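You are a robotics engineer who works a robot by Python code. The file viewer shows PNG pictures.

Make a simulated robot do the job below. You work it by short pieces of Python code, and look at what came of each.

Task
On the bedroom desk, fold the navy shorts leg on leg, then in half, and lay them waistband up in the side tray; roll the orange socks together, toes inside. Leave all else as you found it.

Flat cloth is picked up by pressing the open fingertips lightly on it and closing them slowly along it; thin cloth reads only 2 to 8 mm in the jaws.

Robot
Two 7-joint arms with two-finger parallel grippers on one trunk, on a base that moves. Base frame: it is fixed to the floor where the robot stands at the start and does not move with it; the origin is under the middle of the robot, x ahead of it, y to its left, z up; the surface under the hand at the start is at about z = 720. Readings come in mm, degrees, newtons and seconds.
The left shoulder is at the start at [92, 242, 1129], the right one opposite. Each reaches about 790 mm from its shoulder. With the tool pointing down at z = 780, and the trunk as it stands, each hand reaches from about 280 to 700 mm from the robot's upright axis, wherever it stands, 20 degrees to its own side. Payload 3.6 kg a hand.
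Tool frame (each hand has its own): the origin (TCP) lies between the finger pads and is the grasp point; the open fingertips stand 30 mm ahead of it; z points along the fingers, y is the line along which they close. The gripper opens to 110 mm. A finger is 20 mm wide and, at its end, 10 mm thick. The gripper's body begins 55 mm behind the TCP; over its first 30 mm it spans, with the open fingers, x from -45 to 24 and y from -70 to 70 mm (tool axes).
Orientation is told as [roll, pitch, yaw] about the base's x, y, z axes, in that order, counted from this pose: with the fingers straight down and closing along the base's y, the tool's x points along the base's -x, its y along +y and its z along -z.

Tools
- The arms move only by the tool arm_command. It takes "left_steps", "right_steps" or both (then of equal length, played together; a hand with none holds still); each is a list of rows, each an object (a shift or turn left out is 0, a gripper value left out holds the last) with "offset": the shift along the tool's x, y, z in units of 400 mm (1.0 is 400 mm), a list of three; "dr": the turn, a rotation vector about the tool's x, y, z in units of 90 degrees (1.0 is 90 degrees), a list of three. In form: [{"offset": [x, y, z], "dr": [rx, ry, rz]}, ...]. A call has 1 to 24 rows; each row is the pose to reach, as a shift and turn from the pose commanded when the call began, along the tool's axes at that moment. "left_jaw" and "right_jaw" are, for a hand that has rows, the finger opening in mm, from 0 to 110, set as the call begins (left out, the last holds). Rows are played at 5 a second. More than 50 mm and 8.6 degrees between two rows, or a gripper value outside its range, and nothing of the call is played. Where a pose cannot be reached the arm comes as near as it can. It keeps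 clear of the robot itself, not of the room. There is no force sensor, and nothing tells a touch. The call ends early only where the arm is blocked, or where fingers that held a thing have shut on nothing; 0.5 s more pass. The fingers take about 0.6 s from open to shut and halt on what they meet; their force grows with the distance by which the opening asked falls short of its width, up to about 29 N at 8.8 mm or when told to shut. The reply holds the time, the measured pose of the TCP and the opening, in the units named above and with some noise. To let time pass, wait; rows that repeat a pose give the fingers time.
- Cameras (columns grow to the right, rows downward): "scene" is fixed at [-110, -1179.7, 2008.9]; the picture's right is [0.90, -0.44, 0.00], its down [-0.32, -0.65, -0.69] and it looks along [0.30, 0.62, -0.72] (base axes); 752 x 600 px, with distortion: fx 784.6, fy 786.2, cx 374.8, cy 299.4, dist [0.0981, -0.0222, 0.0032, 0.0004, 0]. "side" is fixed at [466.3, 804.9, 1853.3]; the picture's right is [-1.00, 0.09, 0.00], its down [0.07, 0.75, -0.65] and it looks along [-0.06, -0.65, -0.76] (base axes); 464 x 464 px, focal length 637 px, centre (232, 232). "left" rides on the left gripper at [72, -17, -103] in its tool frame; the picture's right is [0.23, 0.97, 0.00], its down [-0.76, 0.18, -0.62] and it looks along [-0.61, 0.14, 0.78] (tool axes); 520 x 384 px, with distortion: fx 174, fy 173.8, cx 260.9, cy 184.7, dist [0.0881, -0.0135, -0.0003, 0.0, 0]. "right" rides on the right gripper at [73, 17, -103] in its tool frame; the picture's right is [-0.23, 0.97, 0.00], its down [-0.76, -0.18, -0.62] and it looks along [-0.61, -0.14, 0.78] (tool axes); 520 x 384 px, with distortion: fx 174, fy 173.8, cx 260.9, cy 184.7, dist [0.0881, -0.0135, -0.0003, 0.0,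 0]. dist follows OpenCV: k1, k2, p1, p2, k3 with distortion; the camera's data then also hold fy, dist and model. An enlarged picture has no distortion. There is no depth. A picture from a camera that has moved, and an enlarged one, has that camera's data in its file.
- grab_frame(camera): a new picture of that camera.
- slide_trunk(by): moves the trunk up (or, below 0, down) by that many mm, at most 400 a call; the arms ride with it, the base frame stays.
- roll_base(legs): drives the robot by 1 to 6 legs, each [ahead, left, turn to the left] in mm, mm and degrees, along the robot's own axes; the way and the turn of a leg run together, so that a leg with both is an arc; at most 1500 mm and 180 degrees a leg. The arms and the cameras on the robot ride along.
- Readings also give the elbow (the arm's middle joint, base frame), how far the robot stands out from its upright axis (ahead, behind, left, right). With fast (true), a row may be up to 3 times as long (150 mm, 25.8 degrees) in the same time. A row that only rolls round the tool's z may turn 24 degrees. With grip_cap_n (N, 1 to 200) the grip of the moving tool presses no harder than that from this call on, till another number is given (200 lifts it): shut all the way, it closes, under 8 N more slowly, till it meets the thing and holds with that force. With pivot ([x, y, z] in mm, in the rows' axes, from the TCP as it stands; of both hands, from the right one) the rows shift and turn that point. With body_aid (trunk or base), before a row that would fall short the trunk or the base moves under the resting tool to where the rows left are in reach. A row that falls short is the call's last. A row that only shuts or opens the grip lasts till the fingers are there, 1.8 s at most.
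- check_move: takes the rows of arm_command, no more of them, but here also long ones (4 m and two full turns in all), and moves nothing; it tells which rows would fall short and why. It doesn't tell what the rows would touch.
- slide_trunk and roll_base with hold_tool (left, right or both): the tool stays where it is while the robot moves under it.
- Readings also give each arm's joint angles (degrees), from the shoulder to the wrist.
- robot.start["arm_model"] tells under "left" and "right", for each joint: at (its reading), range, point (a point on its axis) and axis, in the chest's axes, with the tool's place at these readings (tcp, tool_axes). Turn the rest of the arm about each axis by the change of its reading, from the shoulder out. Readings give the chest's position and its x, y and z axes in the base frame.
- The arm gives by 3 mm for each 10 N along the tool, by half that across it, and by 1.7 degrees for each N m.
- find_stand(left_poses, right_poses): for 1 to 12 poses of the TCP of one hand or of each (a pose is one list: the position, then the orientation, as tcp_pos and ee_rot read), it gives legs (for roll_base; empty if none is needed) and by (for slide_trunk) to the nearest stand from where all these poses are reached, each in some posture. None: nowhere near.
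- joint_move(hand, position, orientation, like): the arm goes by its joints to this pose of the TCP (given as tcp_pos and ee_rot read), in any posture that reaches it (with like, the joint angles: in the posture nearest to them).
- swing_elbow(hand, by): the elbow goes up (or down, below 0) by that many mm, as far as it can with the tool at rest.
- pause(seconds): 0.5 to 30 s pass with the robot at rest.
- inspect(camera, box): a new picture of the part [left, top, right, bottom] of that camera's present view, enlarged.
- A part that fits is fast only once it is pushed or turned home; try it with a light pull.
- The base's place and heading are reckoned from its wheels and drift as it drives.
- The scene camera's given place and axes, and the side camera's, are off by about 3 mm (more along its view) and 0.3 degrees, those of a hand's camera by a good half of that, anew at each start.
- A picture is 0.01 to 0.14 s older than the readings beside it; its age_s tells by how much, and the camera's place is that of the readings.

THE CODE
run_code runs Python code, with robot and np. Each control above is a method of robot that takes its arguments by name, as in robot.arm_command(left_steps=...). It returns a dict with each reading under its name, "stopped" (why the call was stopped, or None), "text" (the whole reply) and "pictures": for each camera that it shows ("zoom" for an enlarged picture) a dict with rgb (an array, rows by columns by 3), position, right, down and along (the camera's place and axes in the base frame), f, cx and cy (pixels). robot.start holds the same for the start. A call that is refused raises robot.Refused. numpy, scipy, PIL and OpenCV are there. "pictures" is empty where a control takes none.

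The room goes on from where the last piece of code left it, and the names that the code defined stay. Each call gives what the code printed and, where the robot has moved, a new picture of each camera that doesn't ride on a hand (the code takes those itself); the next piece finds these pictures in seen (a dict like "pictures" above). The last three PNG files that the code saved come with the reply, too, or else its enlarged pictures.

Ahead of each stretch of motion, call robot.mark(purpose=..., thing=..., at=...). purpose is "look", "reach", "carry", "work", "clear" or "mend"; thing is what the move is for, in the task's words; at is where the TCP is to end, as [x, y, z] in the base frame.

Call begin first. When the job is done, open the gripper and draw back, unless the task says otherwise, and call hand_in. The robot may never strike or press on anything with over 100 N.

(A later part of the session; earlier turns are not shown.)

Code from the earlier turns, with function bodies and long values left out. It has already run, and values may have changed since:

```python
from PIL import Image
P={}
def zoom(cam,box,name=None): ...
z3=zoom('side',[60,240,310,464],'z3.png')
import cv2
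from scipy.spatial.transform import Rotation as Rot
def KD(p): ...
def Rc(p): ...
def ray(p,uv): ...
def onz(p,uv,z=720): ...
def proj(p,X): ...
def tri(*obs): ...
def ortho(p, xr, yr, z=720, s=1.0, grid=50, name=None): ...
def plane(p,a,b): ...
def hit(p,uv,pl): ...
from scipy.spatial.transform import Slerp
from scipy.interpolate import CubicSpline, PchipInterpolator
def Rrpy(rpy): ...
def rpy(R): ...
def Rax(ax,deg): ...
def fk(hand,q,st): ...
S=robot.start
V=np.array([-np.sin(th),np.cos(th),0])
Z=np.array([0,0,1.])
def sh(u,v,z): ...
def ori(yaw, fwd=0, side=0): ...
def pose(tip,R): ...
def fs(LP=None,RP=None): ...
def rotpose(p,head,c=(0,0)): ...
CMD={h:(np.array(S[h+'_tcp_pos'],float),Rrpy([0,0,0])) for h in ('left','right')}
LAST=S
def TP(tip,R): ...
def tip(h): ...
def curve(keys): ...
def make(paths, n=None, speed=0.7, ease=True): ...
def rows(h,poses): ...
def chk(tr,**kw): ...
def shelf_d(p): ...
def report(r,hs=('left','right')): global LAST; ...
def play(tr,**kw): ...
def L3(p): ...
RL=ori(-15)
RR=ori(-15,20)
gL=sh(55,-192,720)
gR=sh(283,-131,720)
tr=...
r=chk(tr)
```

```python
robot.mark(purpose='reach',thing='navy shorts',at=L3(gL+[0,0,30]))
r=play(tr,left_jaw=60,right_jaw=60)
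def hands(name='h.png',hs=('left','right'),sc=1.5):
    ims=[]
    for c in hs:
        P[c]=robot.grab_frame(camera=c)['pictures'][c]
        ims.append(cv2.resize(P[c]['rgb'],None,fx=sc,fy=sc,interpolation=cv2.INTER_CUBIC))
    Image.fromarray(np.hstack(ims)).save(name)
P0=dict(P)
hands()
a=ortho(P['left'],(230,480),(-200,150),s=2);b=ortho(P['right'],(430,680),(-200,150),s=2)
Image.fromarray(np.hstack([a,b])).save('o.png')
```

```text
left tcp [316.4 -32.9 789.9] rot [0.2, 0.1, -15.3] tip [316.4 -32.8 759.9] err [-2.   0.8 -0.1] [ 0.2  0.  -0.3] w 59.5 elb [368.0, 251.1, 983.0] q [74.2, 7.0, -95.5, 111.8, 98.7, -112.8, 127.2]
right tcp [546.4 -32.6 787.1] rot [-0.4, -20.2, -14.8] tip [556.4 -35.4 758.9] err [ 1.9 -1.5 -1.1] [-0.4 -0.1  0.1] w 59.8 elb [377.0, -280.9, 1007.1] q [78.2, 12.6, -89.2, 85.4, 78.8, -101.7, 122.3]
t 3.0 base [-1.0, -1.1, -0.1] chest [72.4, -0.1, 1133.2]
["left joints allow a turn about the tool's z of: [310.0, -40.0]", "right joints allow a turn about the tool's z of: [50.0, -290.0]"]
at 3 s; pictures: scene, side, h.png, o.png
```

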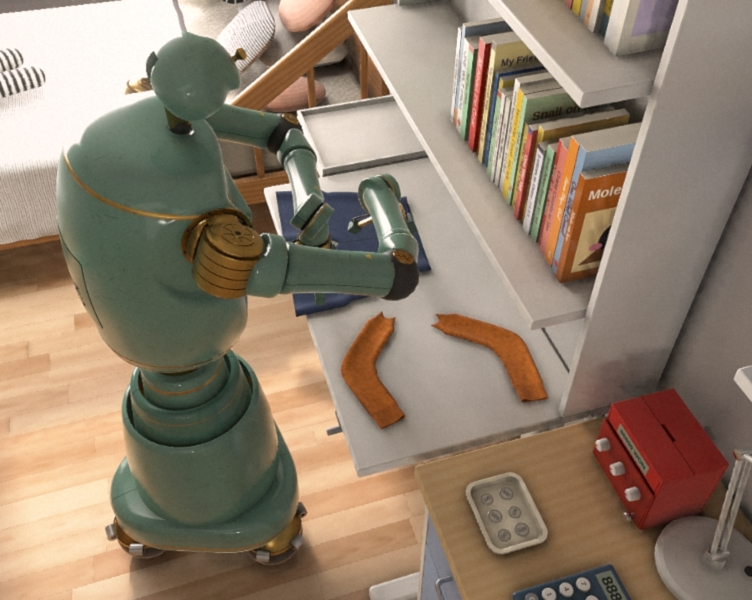

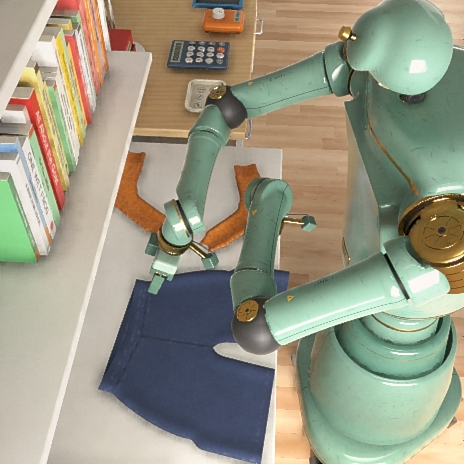

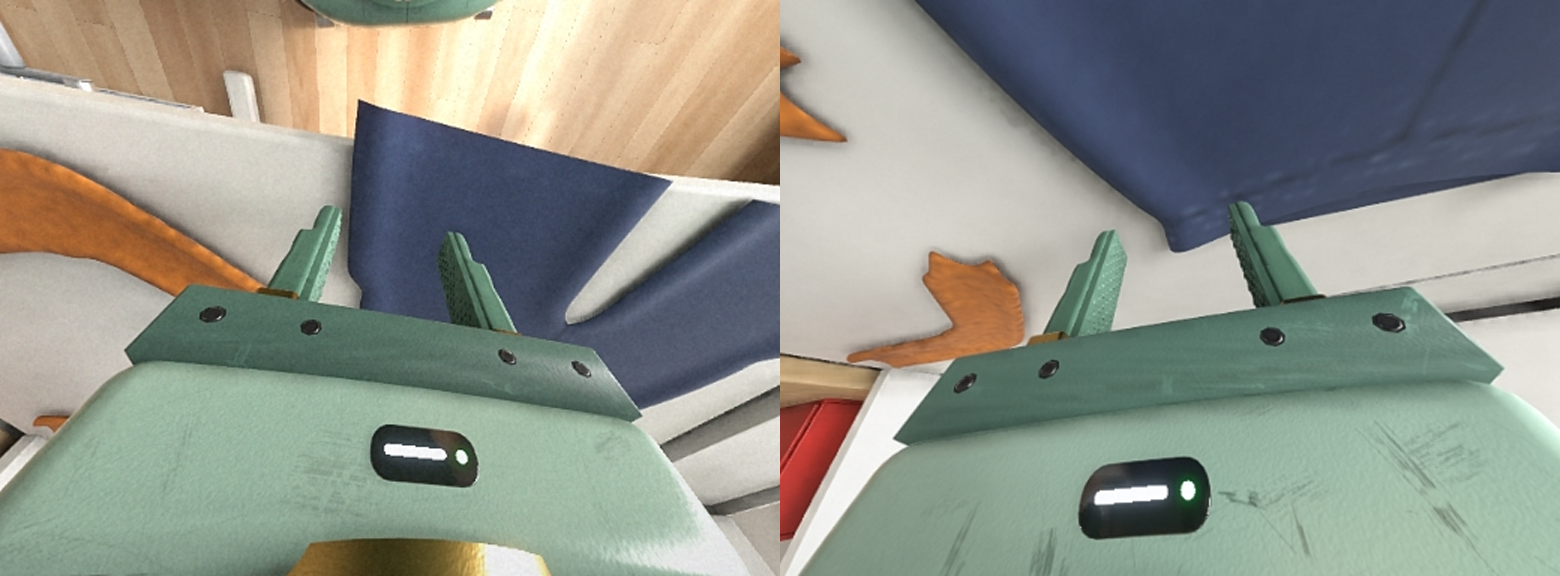

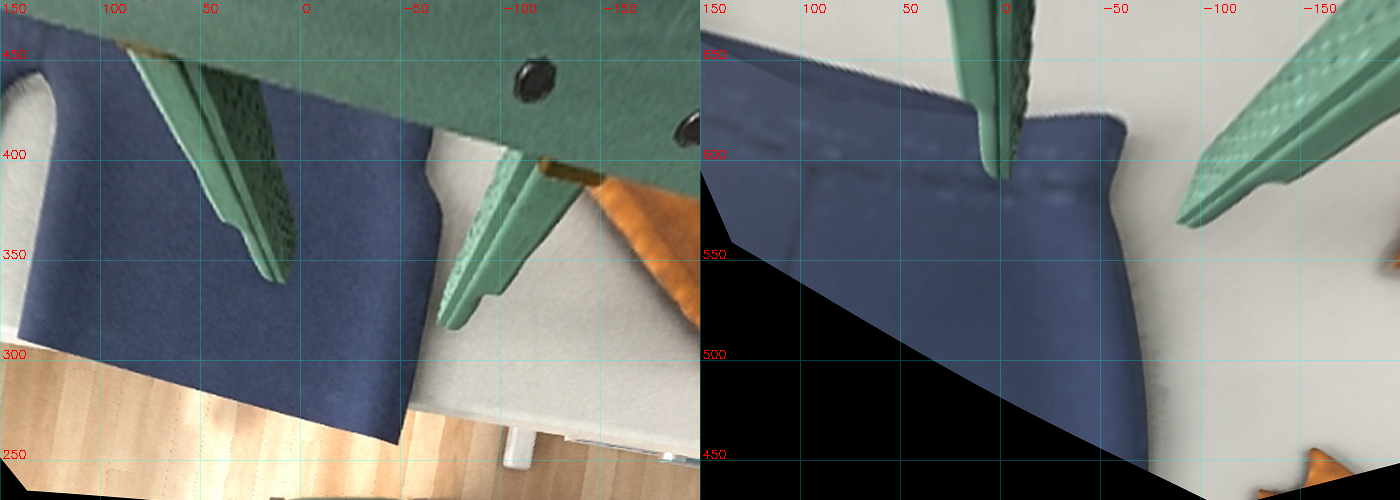

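```python
def sync(r,hs=('left','right')):
    for h in hs: CMD[h]=(np.array(r[h+'_tcp_pos'],float),Rrpy(r[h+'_ee_rot']))
sync(r)
za=zoom('scene',[280,80,450,200],'z1.png')
zb=zoom('scene',[280,230,480,350],'z2.png')
zc=zoom('right',[180,90,330,200],'z3.png')
for z in (za,zb,zc): print(z['rgb'].shape)
L1=P['left'];R1=P['right']
print('hemRi',tri((L1,(671/1.5,181/1.5)),(P0['left'],(271,39))))
print('hemRo',tri((L1,(359/1.5,100/1.5)),(z3,(426,107))))
print('crotch',tri((L1,(568/1.5,323/1.5)),(P0['left'],(253,130))))
print('horn',tri((R1,((846-780)/1.5,141/1.5)),(P0['right'],(346,60.5))))
print('horn far',tri((R1,((932-780)/1.5,252/1.5)),(P0['right'],(309,111))))
print('waistR',tri((R1,((1172-780)/1.5,250/1.5)),(P0['right'],(393,135))))
```

```text
(599, 752, 3)
(599, 752, 3)
(385, 520, 3)
hemRi (array([309.9, 138.4, 722.7]), [0.5, 0.5])
hemRo (array([257.6, -48.4, 710.3]), [1.5, 1.5])
crotch (array([445.1, 136.2, 715.2]), [3.5, 3.5])
horn (array([ 456.2, -148.5,  727.1]), [0.1, 0.1])
horn far (array([ 516.4, -206.2,  727.7]), [0.4, 0.4])
waistR (array([599.6, -55.1, 733.3]), [0.4, 0.4])
at 3 s; pictures: z1.png, z2.png, z3.png
```

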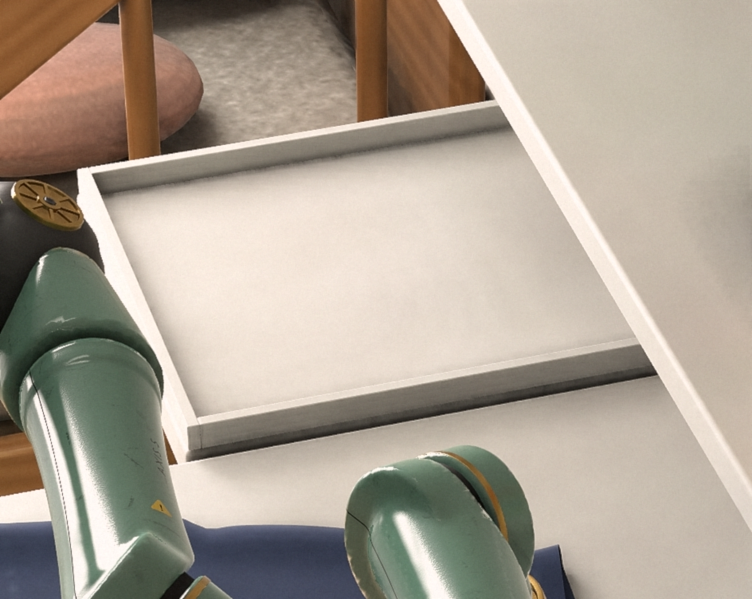

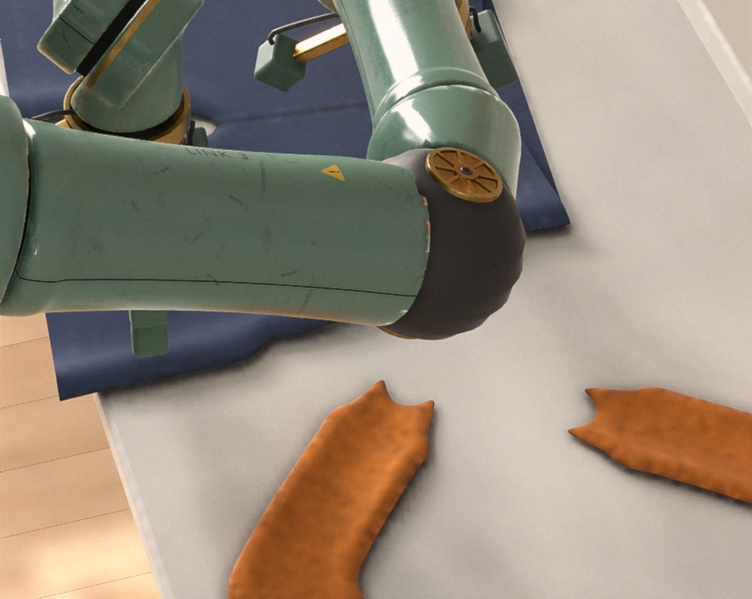

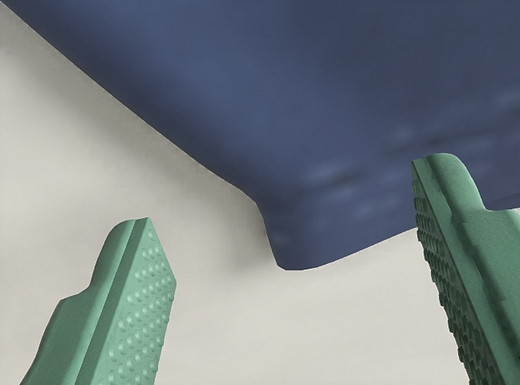

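```python
gL=sh(55,-198,722); gR=sh(283,-137,725)
robot.mark(purpose='reach',thing='navy shorts',at=L3(gL+[0,0,30]))
tr=make({'left':[TP(gL+[0,0,18],RL),TP(gL,RL)],'right':[TP(gR+[0,0,18],RR),TP(gR,RR)]},n=5)
r=play(tr)
hands()
```

```text
left tcp [316.9 -39.4 754.1] rot [0.3, 0.1, -15.2] tip [316.9 -39.2 724.1] err [0.  0.1 2.1] [ 0.3  0.  -0.2] w 59.5 elb [353.1, 247.0, 957.1] q [68.6, 6.2, -96.1, 106.5, 92.1, -110.9, 122.6]
right tcp [543.1 -37.2 754.9] rot [0.3, -20.4, -15.6] tip [553.2 -39.9 726.8] err [ 0.1 -0.3  1.7] [ 0.2 -0.5 -0.5] w 59.5 elb [369.0, -281.9, 989.9] q [74.7, 12.7, -90.1, 83.1, 73.4, -96.9, 120.6]
t 4.3 base [-1.0, -1.1, -0.1] chest [71.4, -0.1, 1133.6]
["left joints allow a turn about the tool's z of: [290.0, -50.0]", "right joints allow a turn about the tool's z of: [80.0, -290.0]"]
at 4 s; pictures: scene, side, h.png
```

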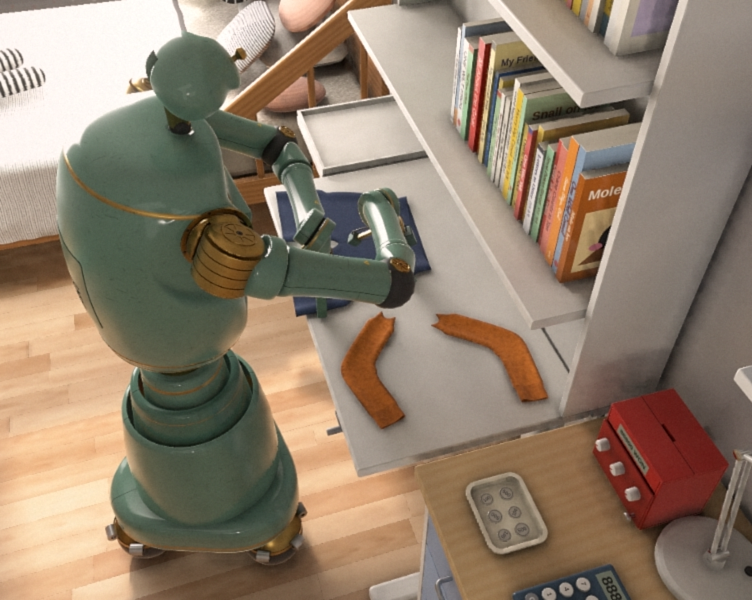

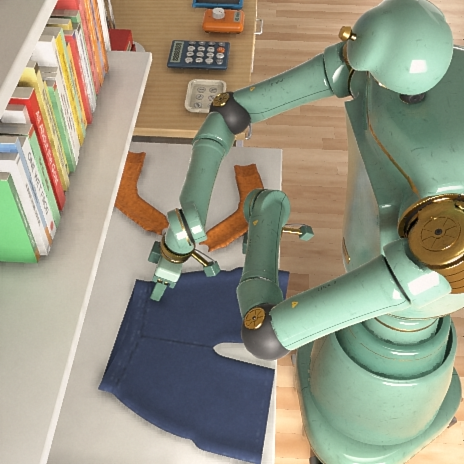

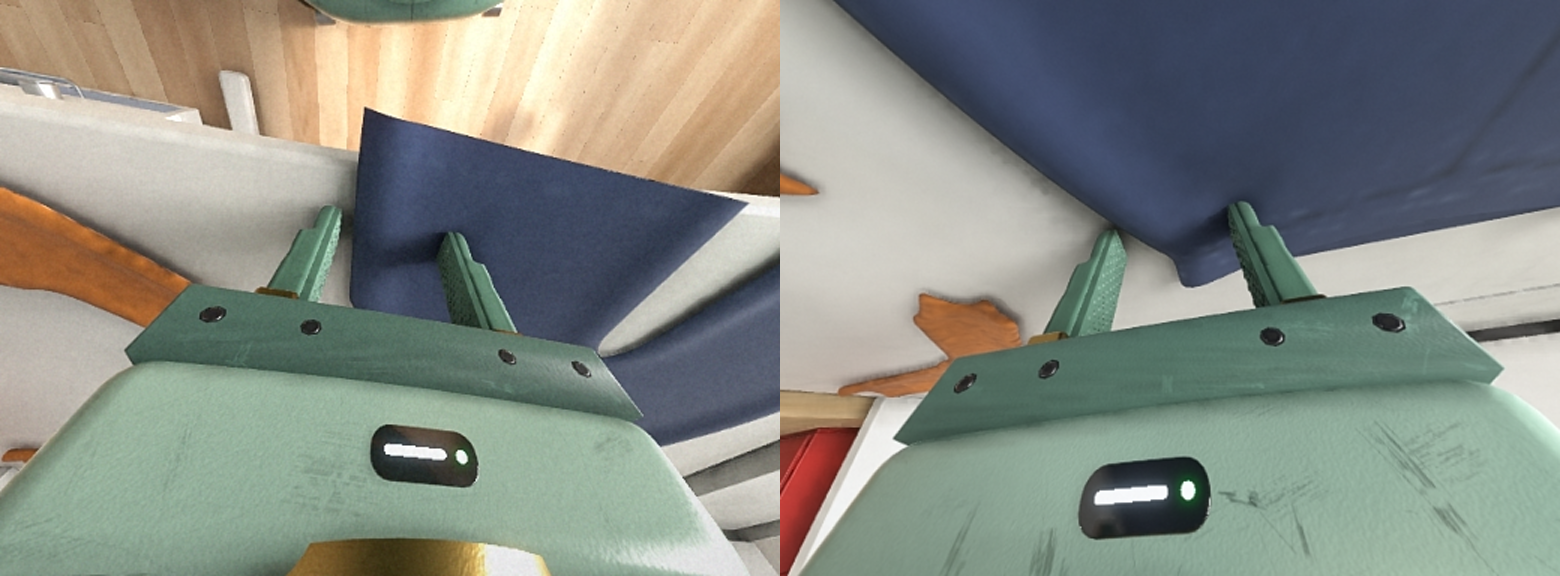

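```python
robot.mark(purpose='work',thing='navy shorts',at=L3(gL+14*V+[0,0,30]))
tr=make({'left':[TP(gL+14*V+[0,0,0.5],RL)],'right':[TP(gR+14*V+[0,0,0.5],RR)]},n=7,ease=False)
r=play(tr,left_jaw=0,right_jaw=0,grip_cap_n=7)
hands()
za=zoom('side',[110,240,310,340],'z1.png')
```

```text
left tcp [320.4 -25.7 754.4] rot [0.2, -0.1, -15.3] tip [320.5 -25.6 724.4] err [-0.1  0.3  1.9] [ 0.2 -0.1 -0.3] w 26.6 elb [353.1, 261.1, 957.9] q [68.9, 8.8, -96.0, 108.6, 91.7, -110.5, 121.8]
right tcp [546.7 -22.7 755. ] rot [0.5, -20.3, -15.2] tip [556.8 -25.2 726.9] err [0.1 0.7 1.3] [ 0.4 -0.4 -0. ] w 25.9 elb [370.1, -267.9, 989.0] q [74.7, 10.2, -89.8, 80.4, 73.3, -96.6, 119.7]
t 6.6 base [-1.0, -1.1, -0.1] chest [72.0, 0.0, 1133.3]
["left joints allow a turn about the tool's z of: [290.0, -50.0]", "right joints allow a turn about the tool's z of: [80.0, -290.0]"]
at 7 s; pictures: scene, side, h.png, z1.png
```

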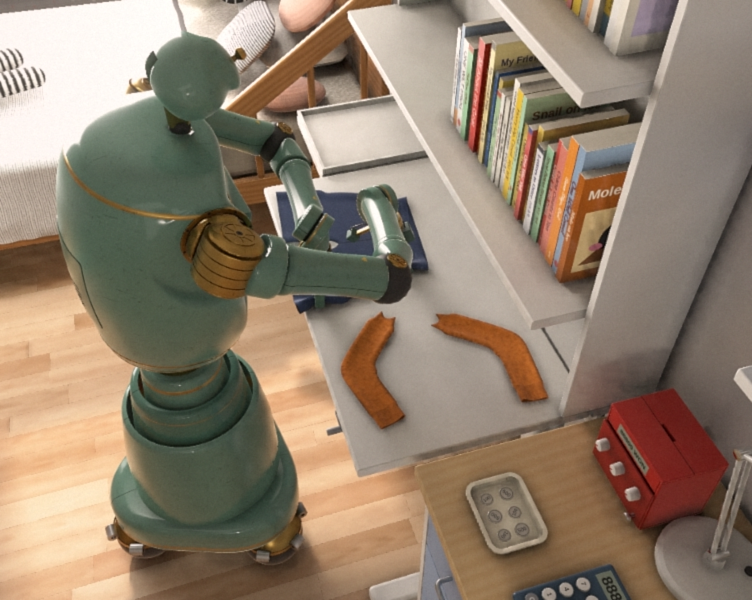

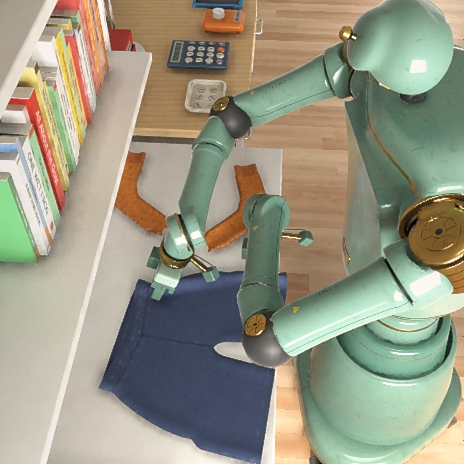

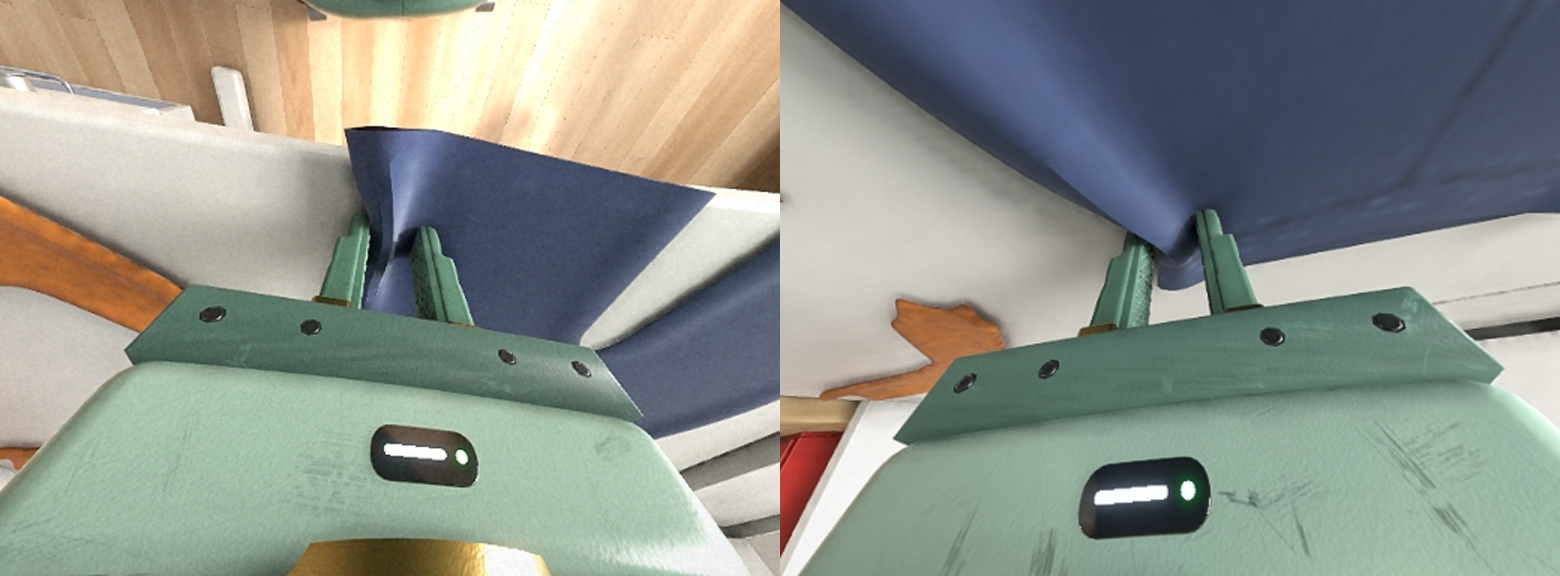

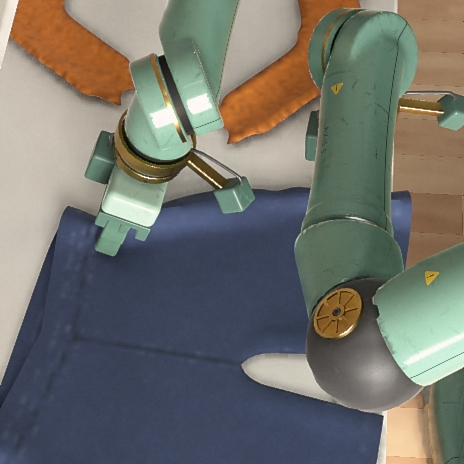

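```python
robot.mark(purpose='work',thing='navy shorts',at=L3(gL+22*V+[0,0,31]))
tr=make({'left':[TP(gL+22*V+[0,0,1],RL)],'right':[TP(gR+22*V+[0,0,1],RR)]},n=4,ease=False)
r=play(tr,left_jaw=0,right_jaw=0,grip_cap_n=25)
hands()
za=zoom('side',[110,240,310,340],'z1.png')
```

```text
left tcp [323.2 -19.1 754.3] rot [-0.1, -0.1, -15.3] tip [323.2 -19.2 724.3] err [ 0.6 -0.9  1.3] [-0.1 -0.1 -0.3] w 4.2 elb [353.2, 269.0, 959.1] q [68.9, 10.3, -95.7, 109.5, 91.3, -110.0, 121.0]
right tcp [548.1 -16.3 755.8] rot [-0.1, -20.4, -15.1] tip [558.2 -19.1 727.7] err [-0.6 -0.6  1.6] [-0.2 -0.4 -0.1] w 3.8 elb [371.0, -258.8, 989.0] q [74.9, 8.5, -89.7, 78.6, 73.7, -97.3, 119.8]
t 7.8 base [-1.0, -1.1, -0.1] chest [72.0, 0.0, 1133.2]
["left joints allow a turn about the tool's z of: [290.0, -50.0]", "right joints allow a turn about the tool's z of: [80.0, -290.0]"]
at 8 s; pictures: scene, side, h.png, z1.png
```

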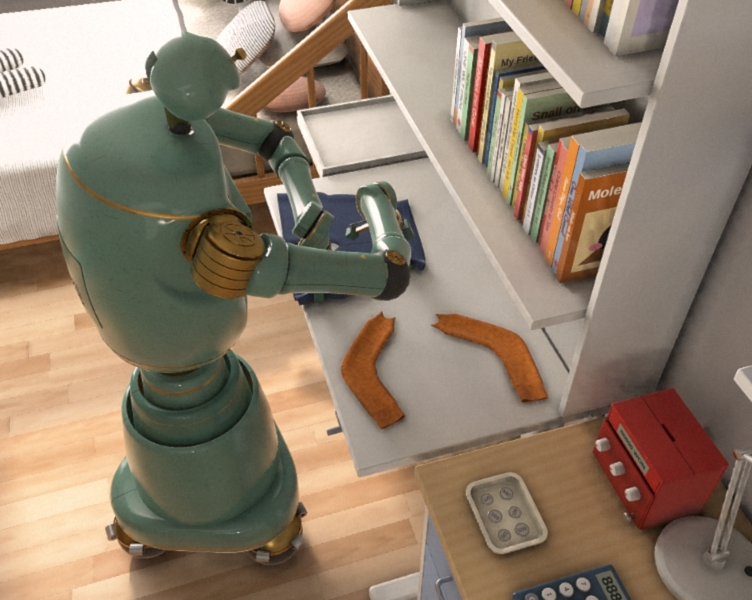

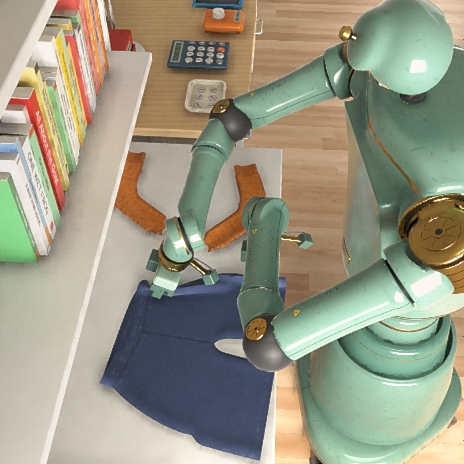

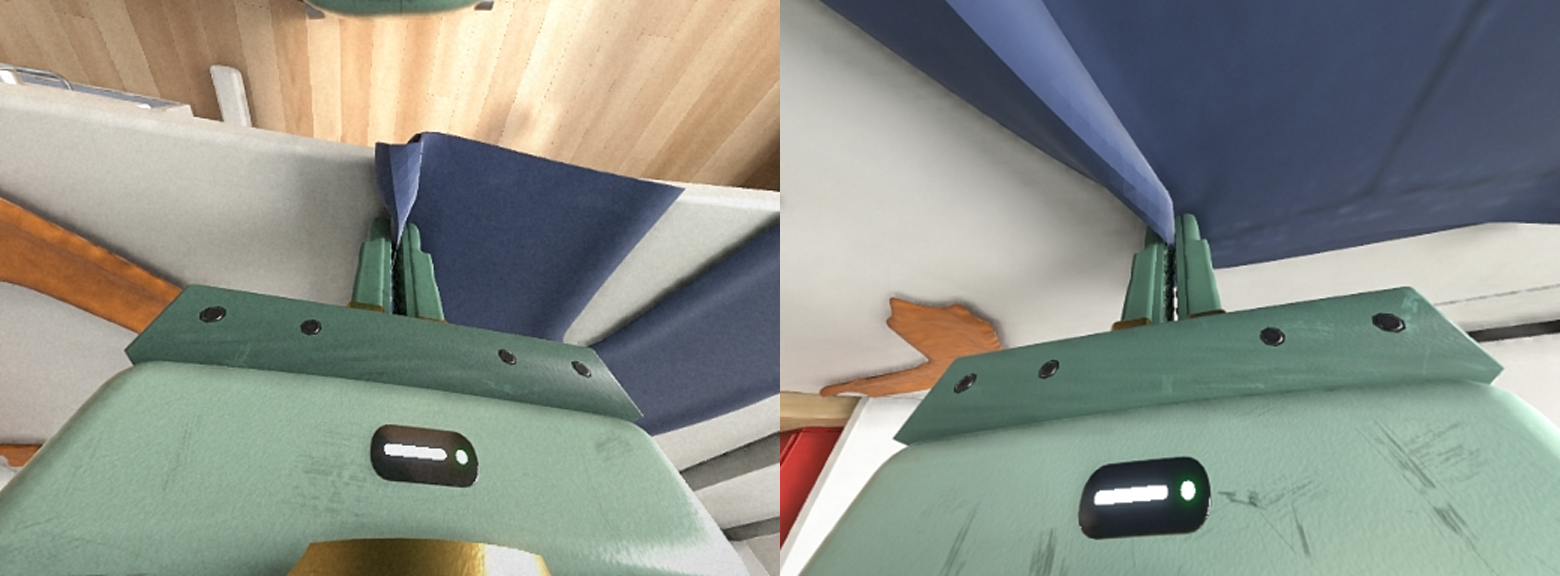

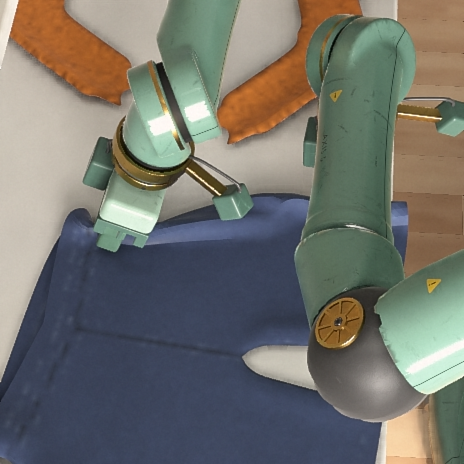

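```python
ps=seen['side']
zc=zoom('side',[60,240,310,464])
a=ortho(zc,(230,730),(-120,430),z=724,s=2,name='o.png')
cv=-9
def arc(u,rad,a,R,z0=724): return TP(sh(u,cv-rad*np.cos(np.radians(a)),z0+rad*np.sin(np.radians(a))),R)
trA=make({'left':[arc(55,162,20,RL),arc(55,158,45,RL),arc(55,155,70,RL),arc(55,155,92,RL)],
          'right':[arc(283,103,20,RR,727),arc(283,100,45,RR,727),arc(283,97,70,RR,727),arc(283,97,92,RR,727)]},n=11)
chk(trA)
for b in ([50,260,0],[50,230,0]):
    b=np.array(b,float)
    def rel(p): return (p[0]-b,p[1])
    for side in (-35,-45):
        tr=make({'left':[rel(trA['left'][-1]),rel(TP(sh(55,cv+167,735),ori(-15,0,side)))],
             'right':[rel(trA['right'][-1]),rel(TP(sh(283,cv+106,738),ori(-15,20,side)))]},n=16)
        print(b,side); chk(tr)
```

```text
every row is in reach
[ 50. 260.   0.] -35
every row is in reach
[ 50. 260.   0.] -45
every row is in reach
[ 50. 230.   0.] -35
every row is in reach
[ 50. 230.   0.] -45
right hand would fall short: row 16 (row 16: joint 2 at its end (1 is at the shoulder); short by 16.0 mm and 2.0 degrees; the last pose is in reach with the trunk moved by -100.0 mm; with body_aid the robot looks for a place from which the rows are in reach)
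at 8 s; pictures: scene, side, o.png
```

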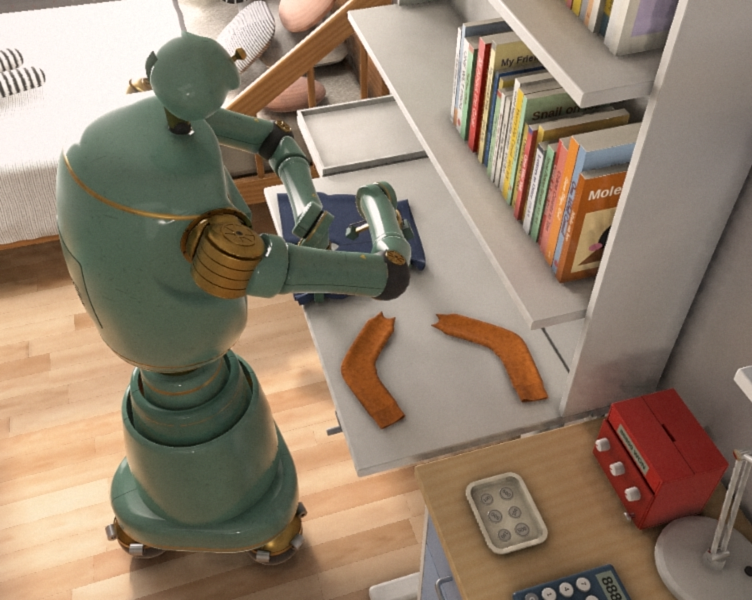

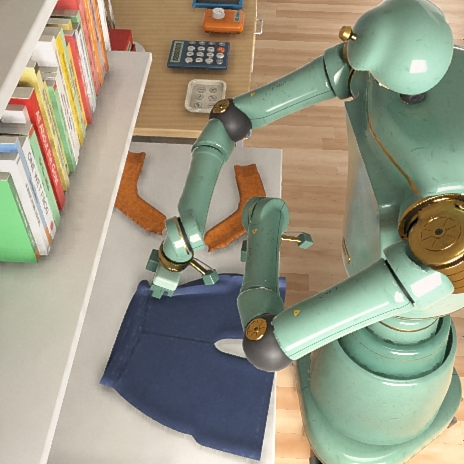

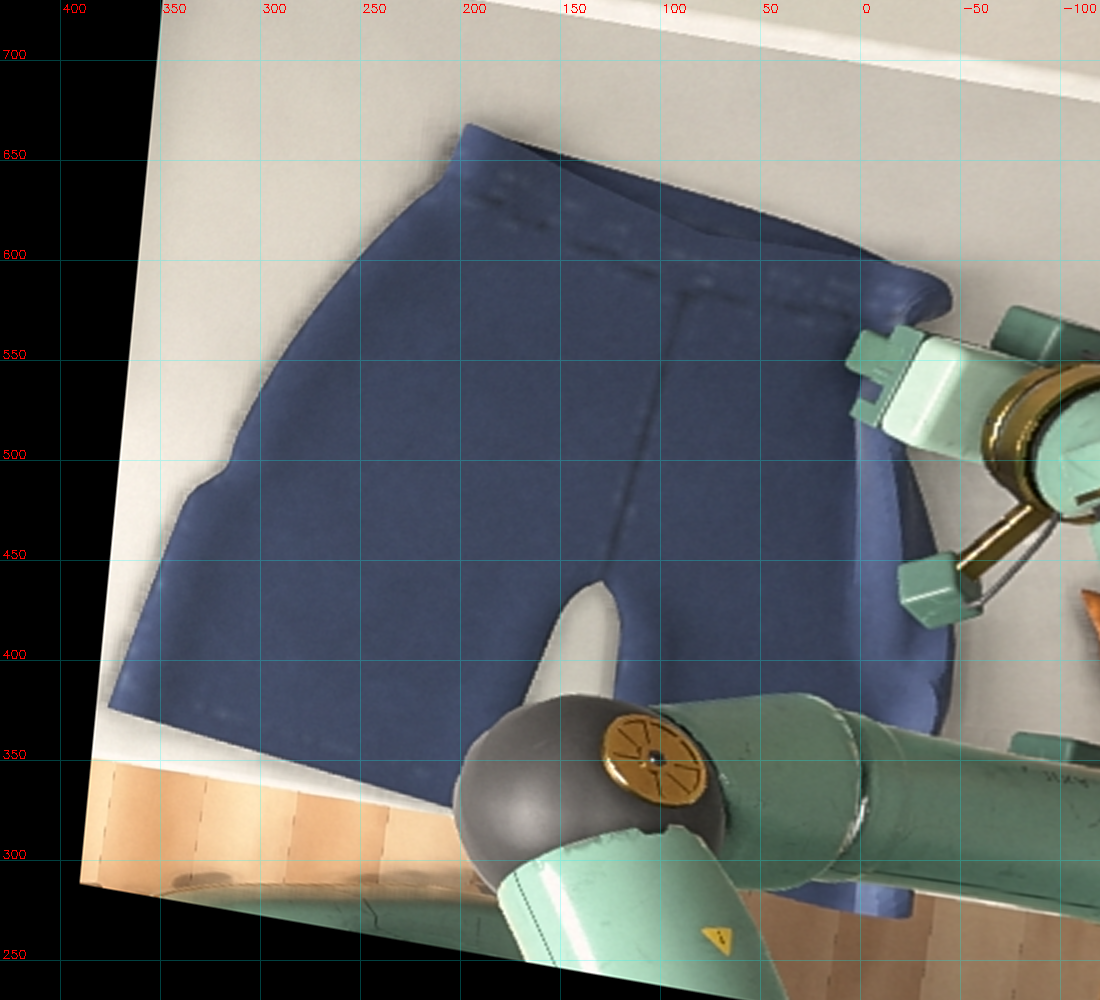

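```python
robot.mark(purpose='work',thing='navy shorts (fold leg on leg)',at=L3(trA['left'][-1][0]))
r=play(trA)
hands()
```

```text
left tcp [368.4 148.7 908.4] rot [0.0, 0.0, -15.4] tip [368.4 148.7 878.4] err [ 1.2  0.4 -0.5] [ 0.   0.  -0.4] w 4.2 elb [333.0, 434.9, 1080.0] q [89.2, 43.4, -83.4, 133.1, 120.9, -116.3, 112.3]
right tcp [576.9  89.8 851.9] rot [-0.1, -20.1, -15.2] tip [586.8  87.  823.7] err [-0.1 -0.2 -0.2] [-0.1 -0.1 -0.2] w 3.8 elb [379.0, -149.0, 1045.0] q [84.6, -11.9, -83.5, 56.6, 83.8, -104.9, 116.8]
t 10.6 base [-1.0, -1.1, -0.1] chest [72.8, 0.1, 1132.9]
["left joints allow a turn about the tool's z of: [170.0, -70.0]", "right joints allow a turn about the tool's z of: [50.0, -280.0]"]
at 11 s; pictures: scene, side, h.png
```

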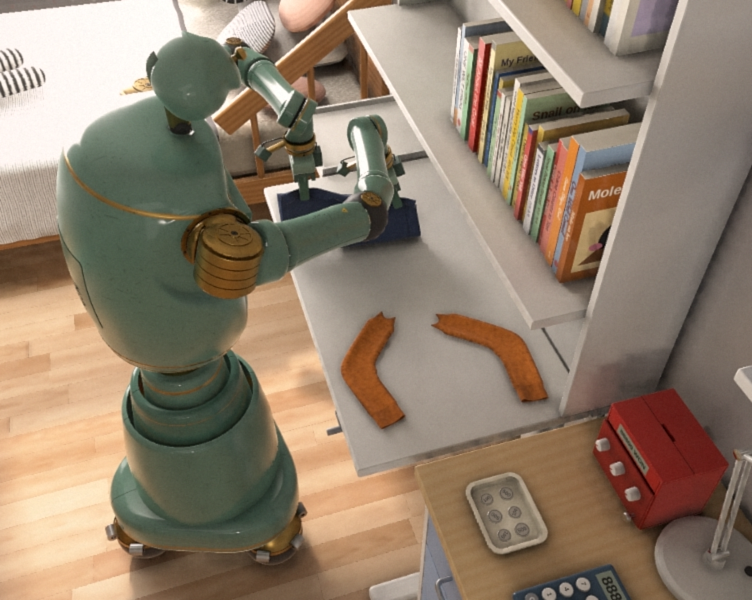

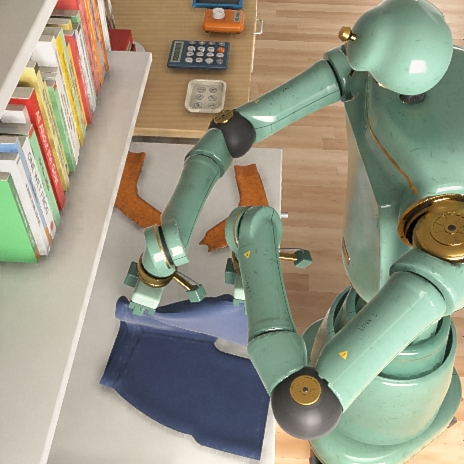

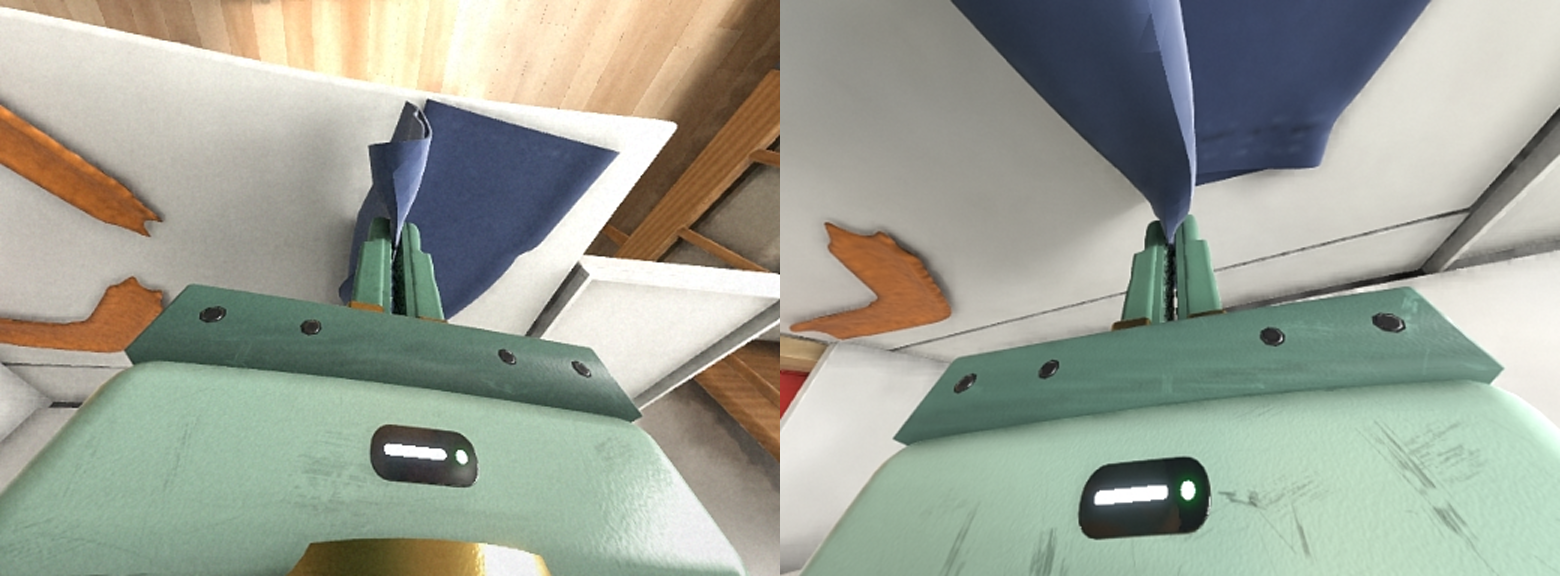

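```python
P1=dict(P)
robot.mark(purpose='work',thing='navy shorts (fold leg on leg)',at=L3(CMD['left'][0]))
r=robot.roll_base(legs=[[50,262,0]],hold_tool='both')
report(r); print(r['text'][-400:])
hands()
a=ortho(P1['left'],(250,750),(-250,450),s=1.2);b=ortho(P['left'],(250,750),(-250,450),s=1.2)
Image.fromarray(np.hstack([a,b])).save('o.png')
```

```text
left tcp [369.6 153.5 908. ] rot [-0.2, 0.2, -15.4] tip [369.5 153.4 878. ] err [ 2.4  5.2 -0.9] [-0.1  0.2 -0.4] w 4.2 elb [443.0, 434.0, 1083.9] q [92.8, -8.4, -89.4, 102.4, 119.9, -114.5, 133.0]
right tcp [578.6  94.5 851.6] rot [0.0, -20.1, -15.3] tip [588.5  91.8 823.4] err [ 1.6  4.5 -0.5] [-0.  -0.1 -0.3] w 3.8 elb [389.0, -148.1, 1043.0] q [81.3, 38.9, -83.5, 109.3, 86.7, -106.0, 119.1]
t 16.9 base [52.2, 266.2, -0.1] chest [123.3, 266.7, 1133.7]
20.1, -15.3]
right_gripper_width: 3.8
right_joint angles: [81.3, 38.9, -83.5, 109.3, 86.7, -106.0, 119.1]
right_elbow: [389.0, -148.1, 1043.0]
trunk travel left (down, up): [-247.0, 516.0]
robot x, y, heading: [52.2, 266.2, -0.1]
stands out: [550.0, 300.0, 300.0, 480.0]
chest position: [123.3, 266.7, 1133.7]
chest axes: [[0.9799, 0.0002, -0.1997], [-0.0001, 1.0, 0.0004], [0.1997, -0.0004, 0.9799]]
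at 17 s; pictures: scene, side, h.png, o.png
```

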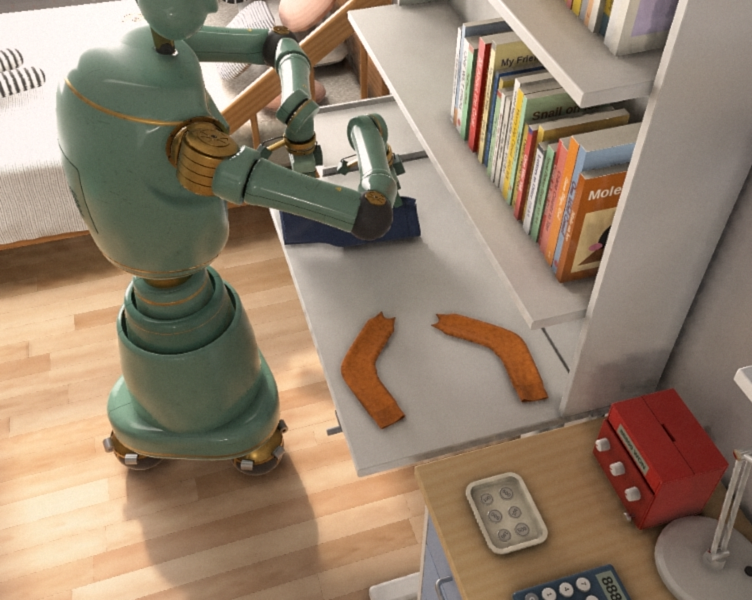

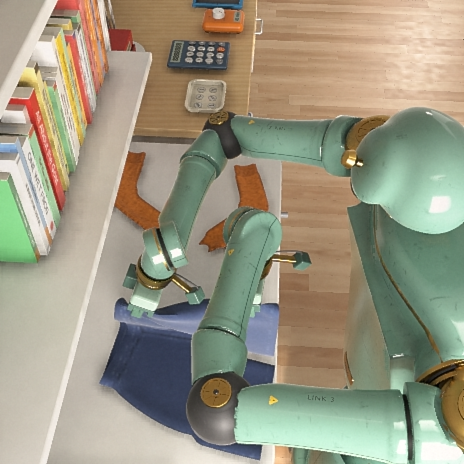

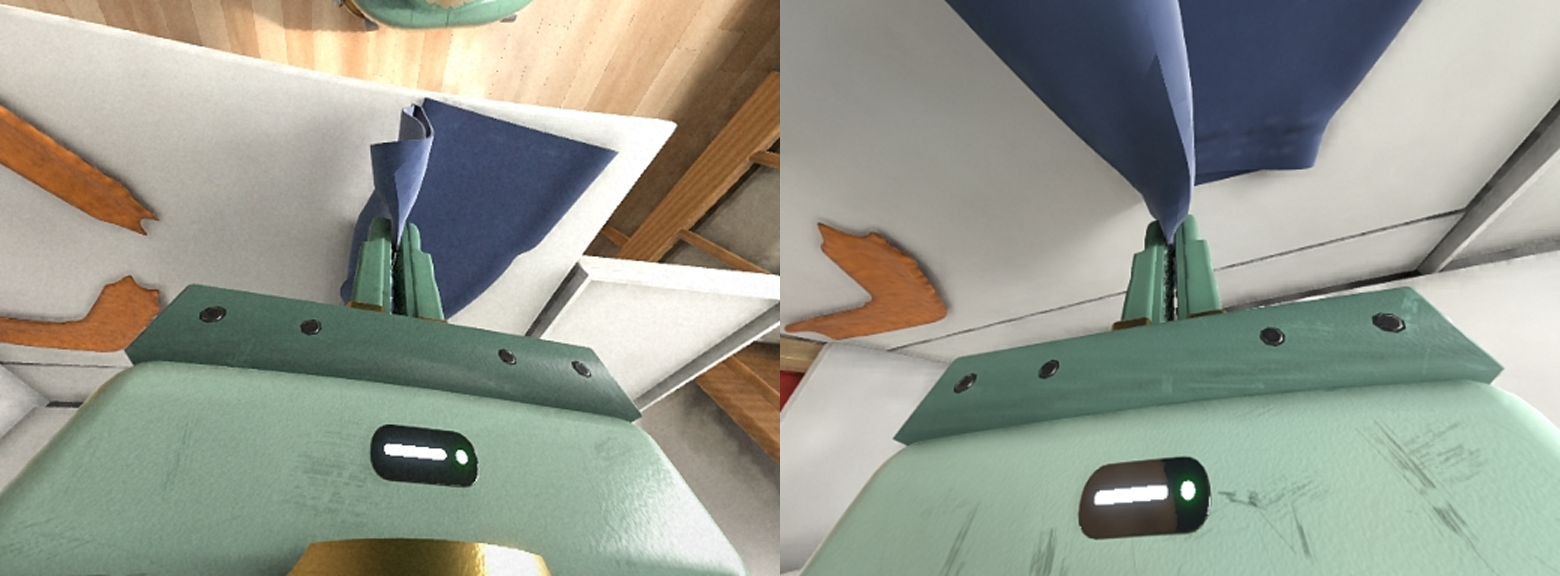

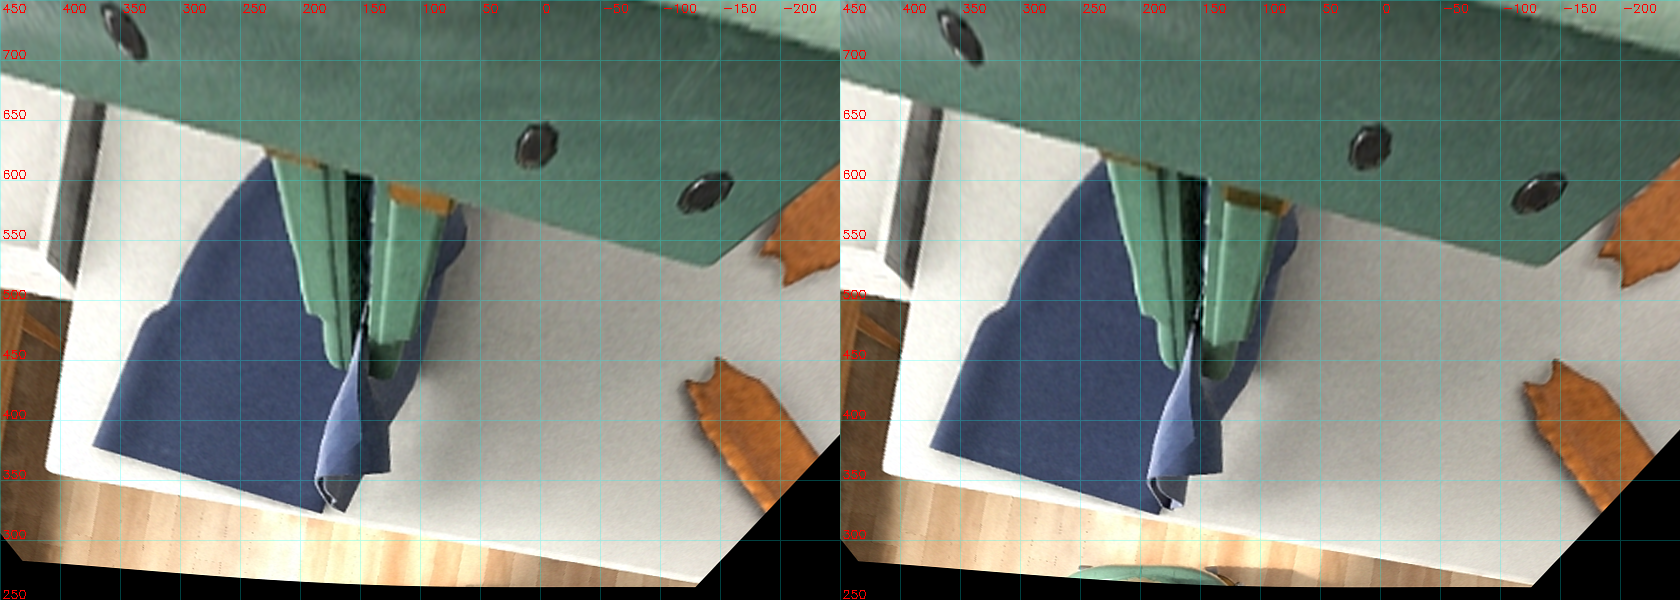

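```python
sync(r)
cv=-7
trB=make({'left':[arc(55,156,115,ori(-15,0,-12)),arc(55,160,140,ori(-15,0,-27)),arc(55,165,160,ori(-15,0,-37)),TP(sh(55,cv+168,746),ori(-15,0,-42))],
          'right':[arc(283,99,115,ori(-15,20,-12),727),arc(283,102,138,ori(-15,20,-27),727),arc(283,105,156,ori(-15,20,-37),727),TP(sh(283,cv+107,749),ori(-15,20,-42))]},n=12)
c=chk(trB)
if 'every row is in reach' in c['text']:
    robot.mark(purpose='work',thing='navy shorts (fold leg on leg)',at=L3(trB['left'][-1][0]))
    r=play(trB)
    hands()
    zc=zoom('side',[60,240,310,464],'z1.png')
```

```text
every row is in reach
left tcp [414.4 326.5 769.3] rot [-42.0, -0.1, -14.8] tip [409.3 307.1 747. ] err [-0.6 -0.2  1. ] [-0.  -0.1  0.2] w 3.8 elb [286.1, 690.0, 918.9] q [42.5, 40.1, -61.2, 113.3, 98.2, -74.6, 59.7]
right tcp [608.4 211.1 769.8] rot [-43.5, -14.8, -1.1] tip [613.6 190.3 748.8] err [-0.8  0.9 -0.1] [ 0.3 -0.1  0.3] w 3.8 elb [413.0, 128.0, 1011.0] q [79.1, -14.0, -103.2, 40.7, 95.9, -128.8, 114.8]
t 21.3 base [52.2, 266.1, -0.1] chest [123.2, 267.2, 1133.9]
["left joints allow a turn about the tool's z of: [230.0, -110.0]", "right joints allow a turn about the tool's z of: [60.0, -280.0]"]
at 21 s; pictures: scene, side, h.png, z1.png
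```

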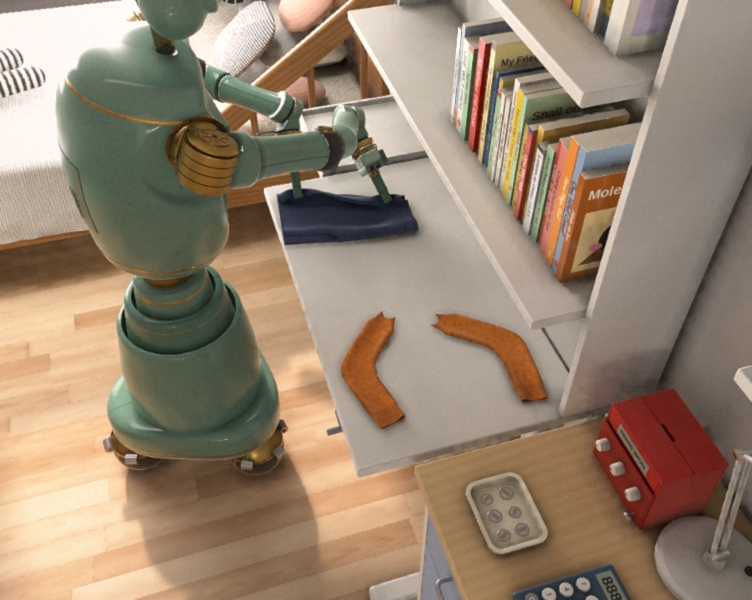

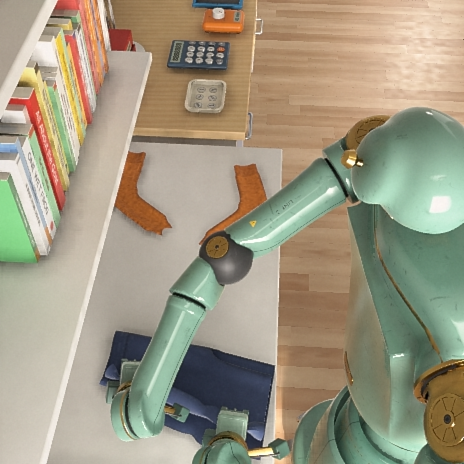

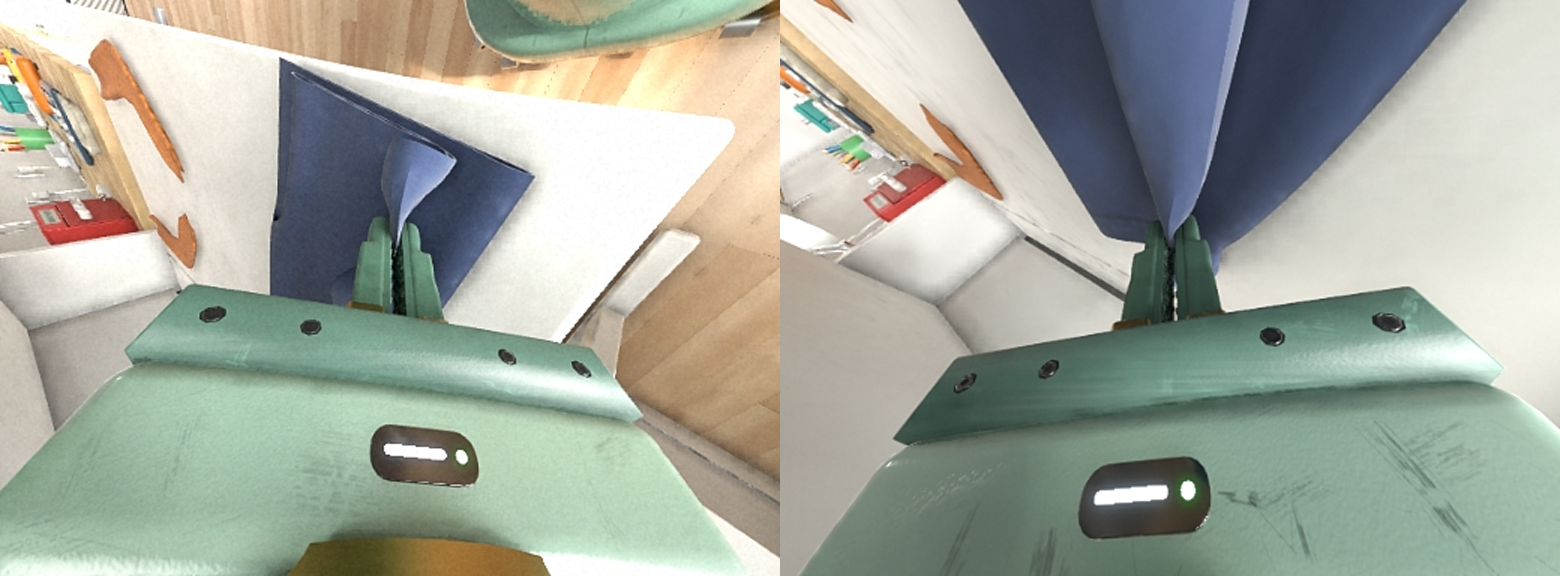

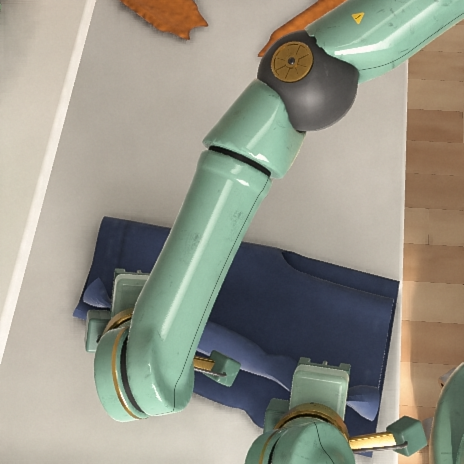

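```python
robot.mark(purpose='clear',thing='navy shorts',at=L3(CMD['left'][0]+6*V+[0,0,3]))
tr=make({h:[(CMD[h][0]+6*V+[0,0,3],CMD[h][1])] for h in ('left','right')},n=3)
r=play(tr,left_jaw=40,right_jaw=40)
hands()
zc=zoom('side',[60,240,310,464],'z1.png')
zc=zoom('scene',[260,150,440,270],'z2.png')
```

```text
left tcp [415.7 332.4 771.6] rot [-42.0, -0.1, -14.8] tip [410.6 313.  749.3] err [-0.8 -0.1  0.3] [-0.  -0.1  0.2] w 40.0 elb [284.9, 695.0, 922.0] q [42.7, 41.1, -60.9, 113.5, 99.2, -74.8, 59.1]
right tcp [610.5 216.3 773. ] rot [-43.5, -14.8, -1.2] tip [615.6 195.5 752. ] err [-0.3  0.3  0.1] [ 0.3 -0.1  0.2] w 39.7 elb [411.1, 136.1, 1012.8] q [79.2, -15.4, -102.9, 38.5, 95.5, -128.5, 113.6]
t 22.2 base [52.2, 266.1, -0.1] chest [123.2, 267.2, 1133.9]
["left joints allow a turn about the tool's z of: [230.0, -110.0]", "right joints allow a turn about the tool's z of: [60.0, -280.0]"]
at 22 s; pictures: scene, side, h.png, z1.png, z2.png
```

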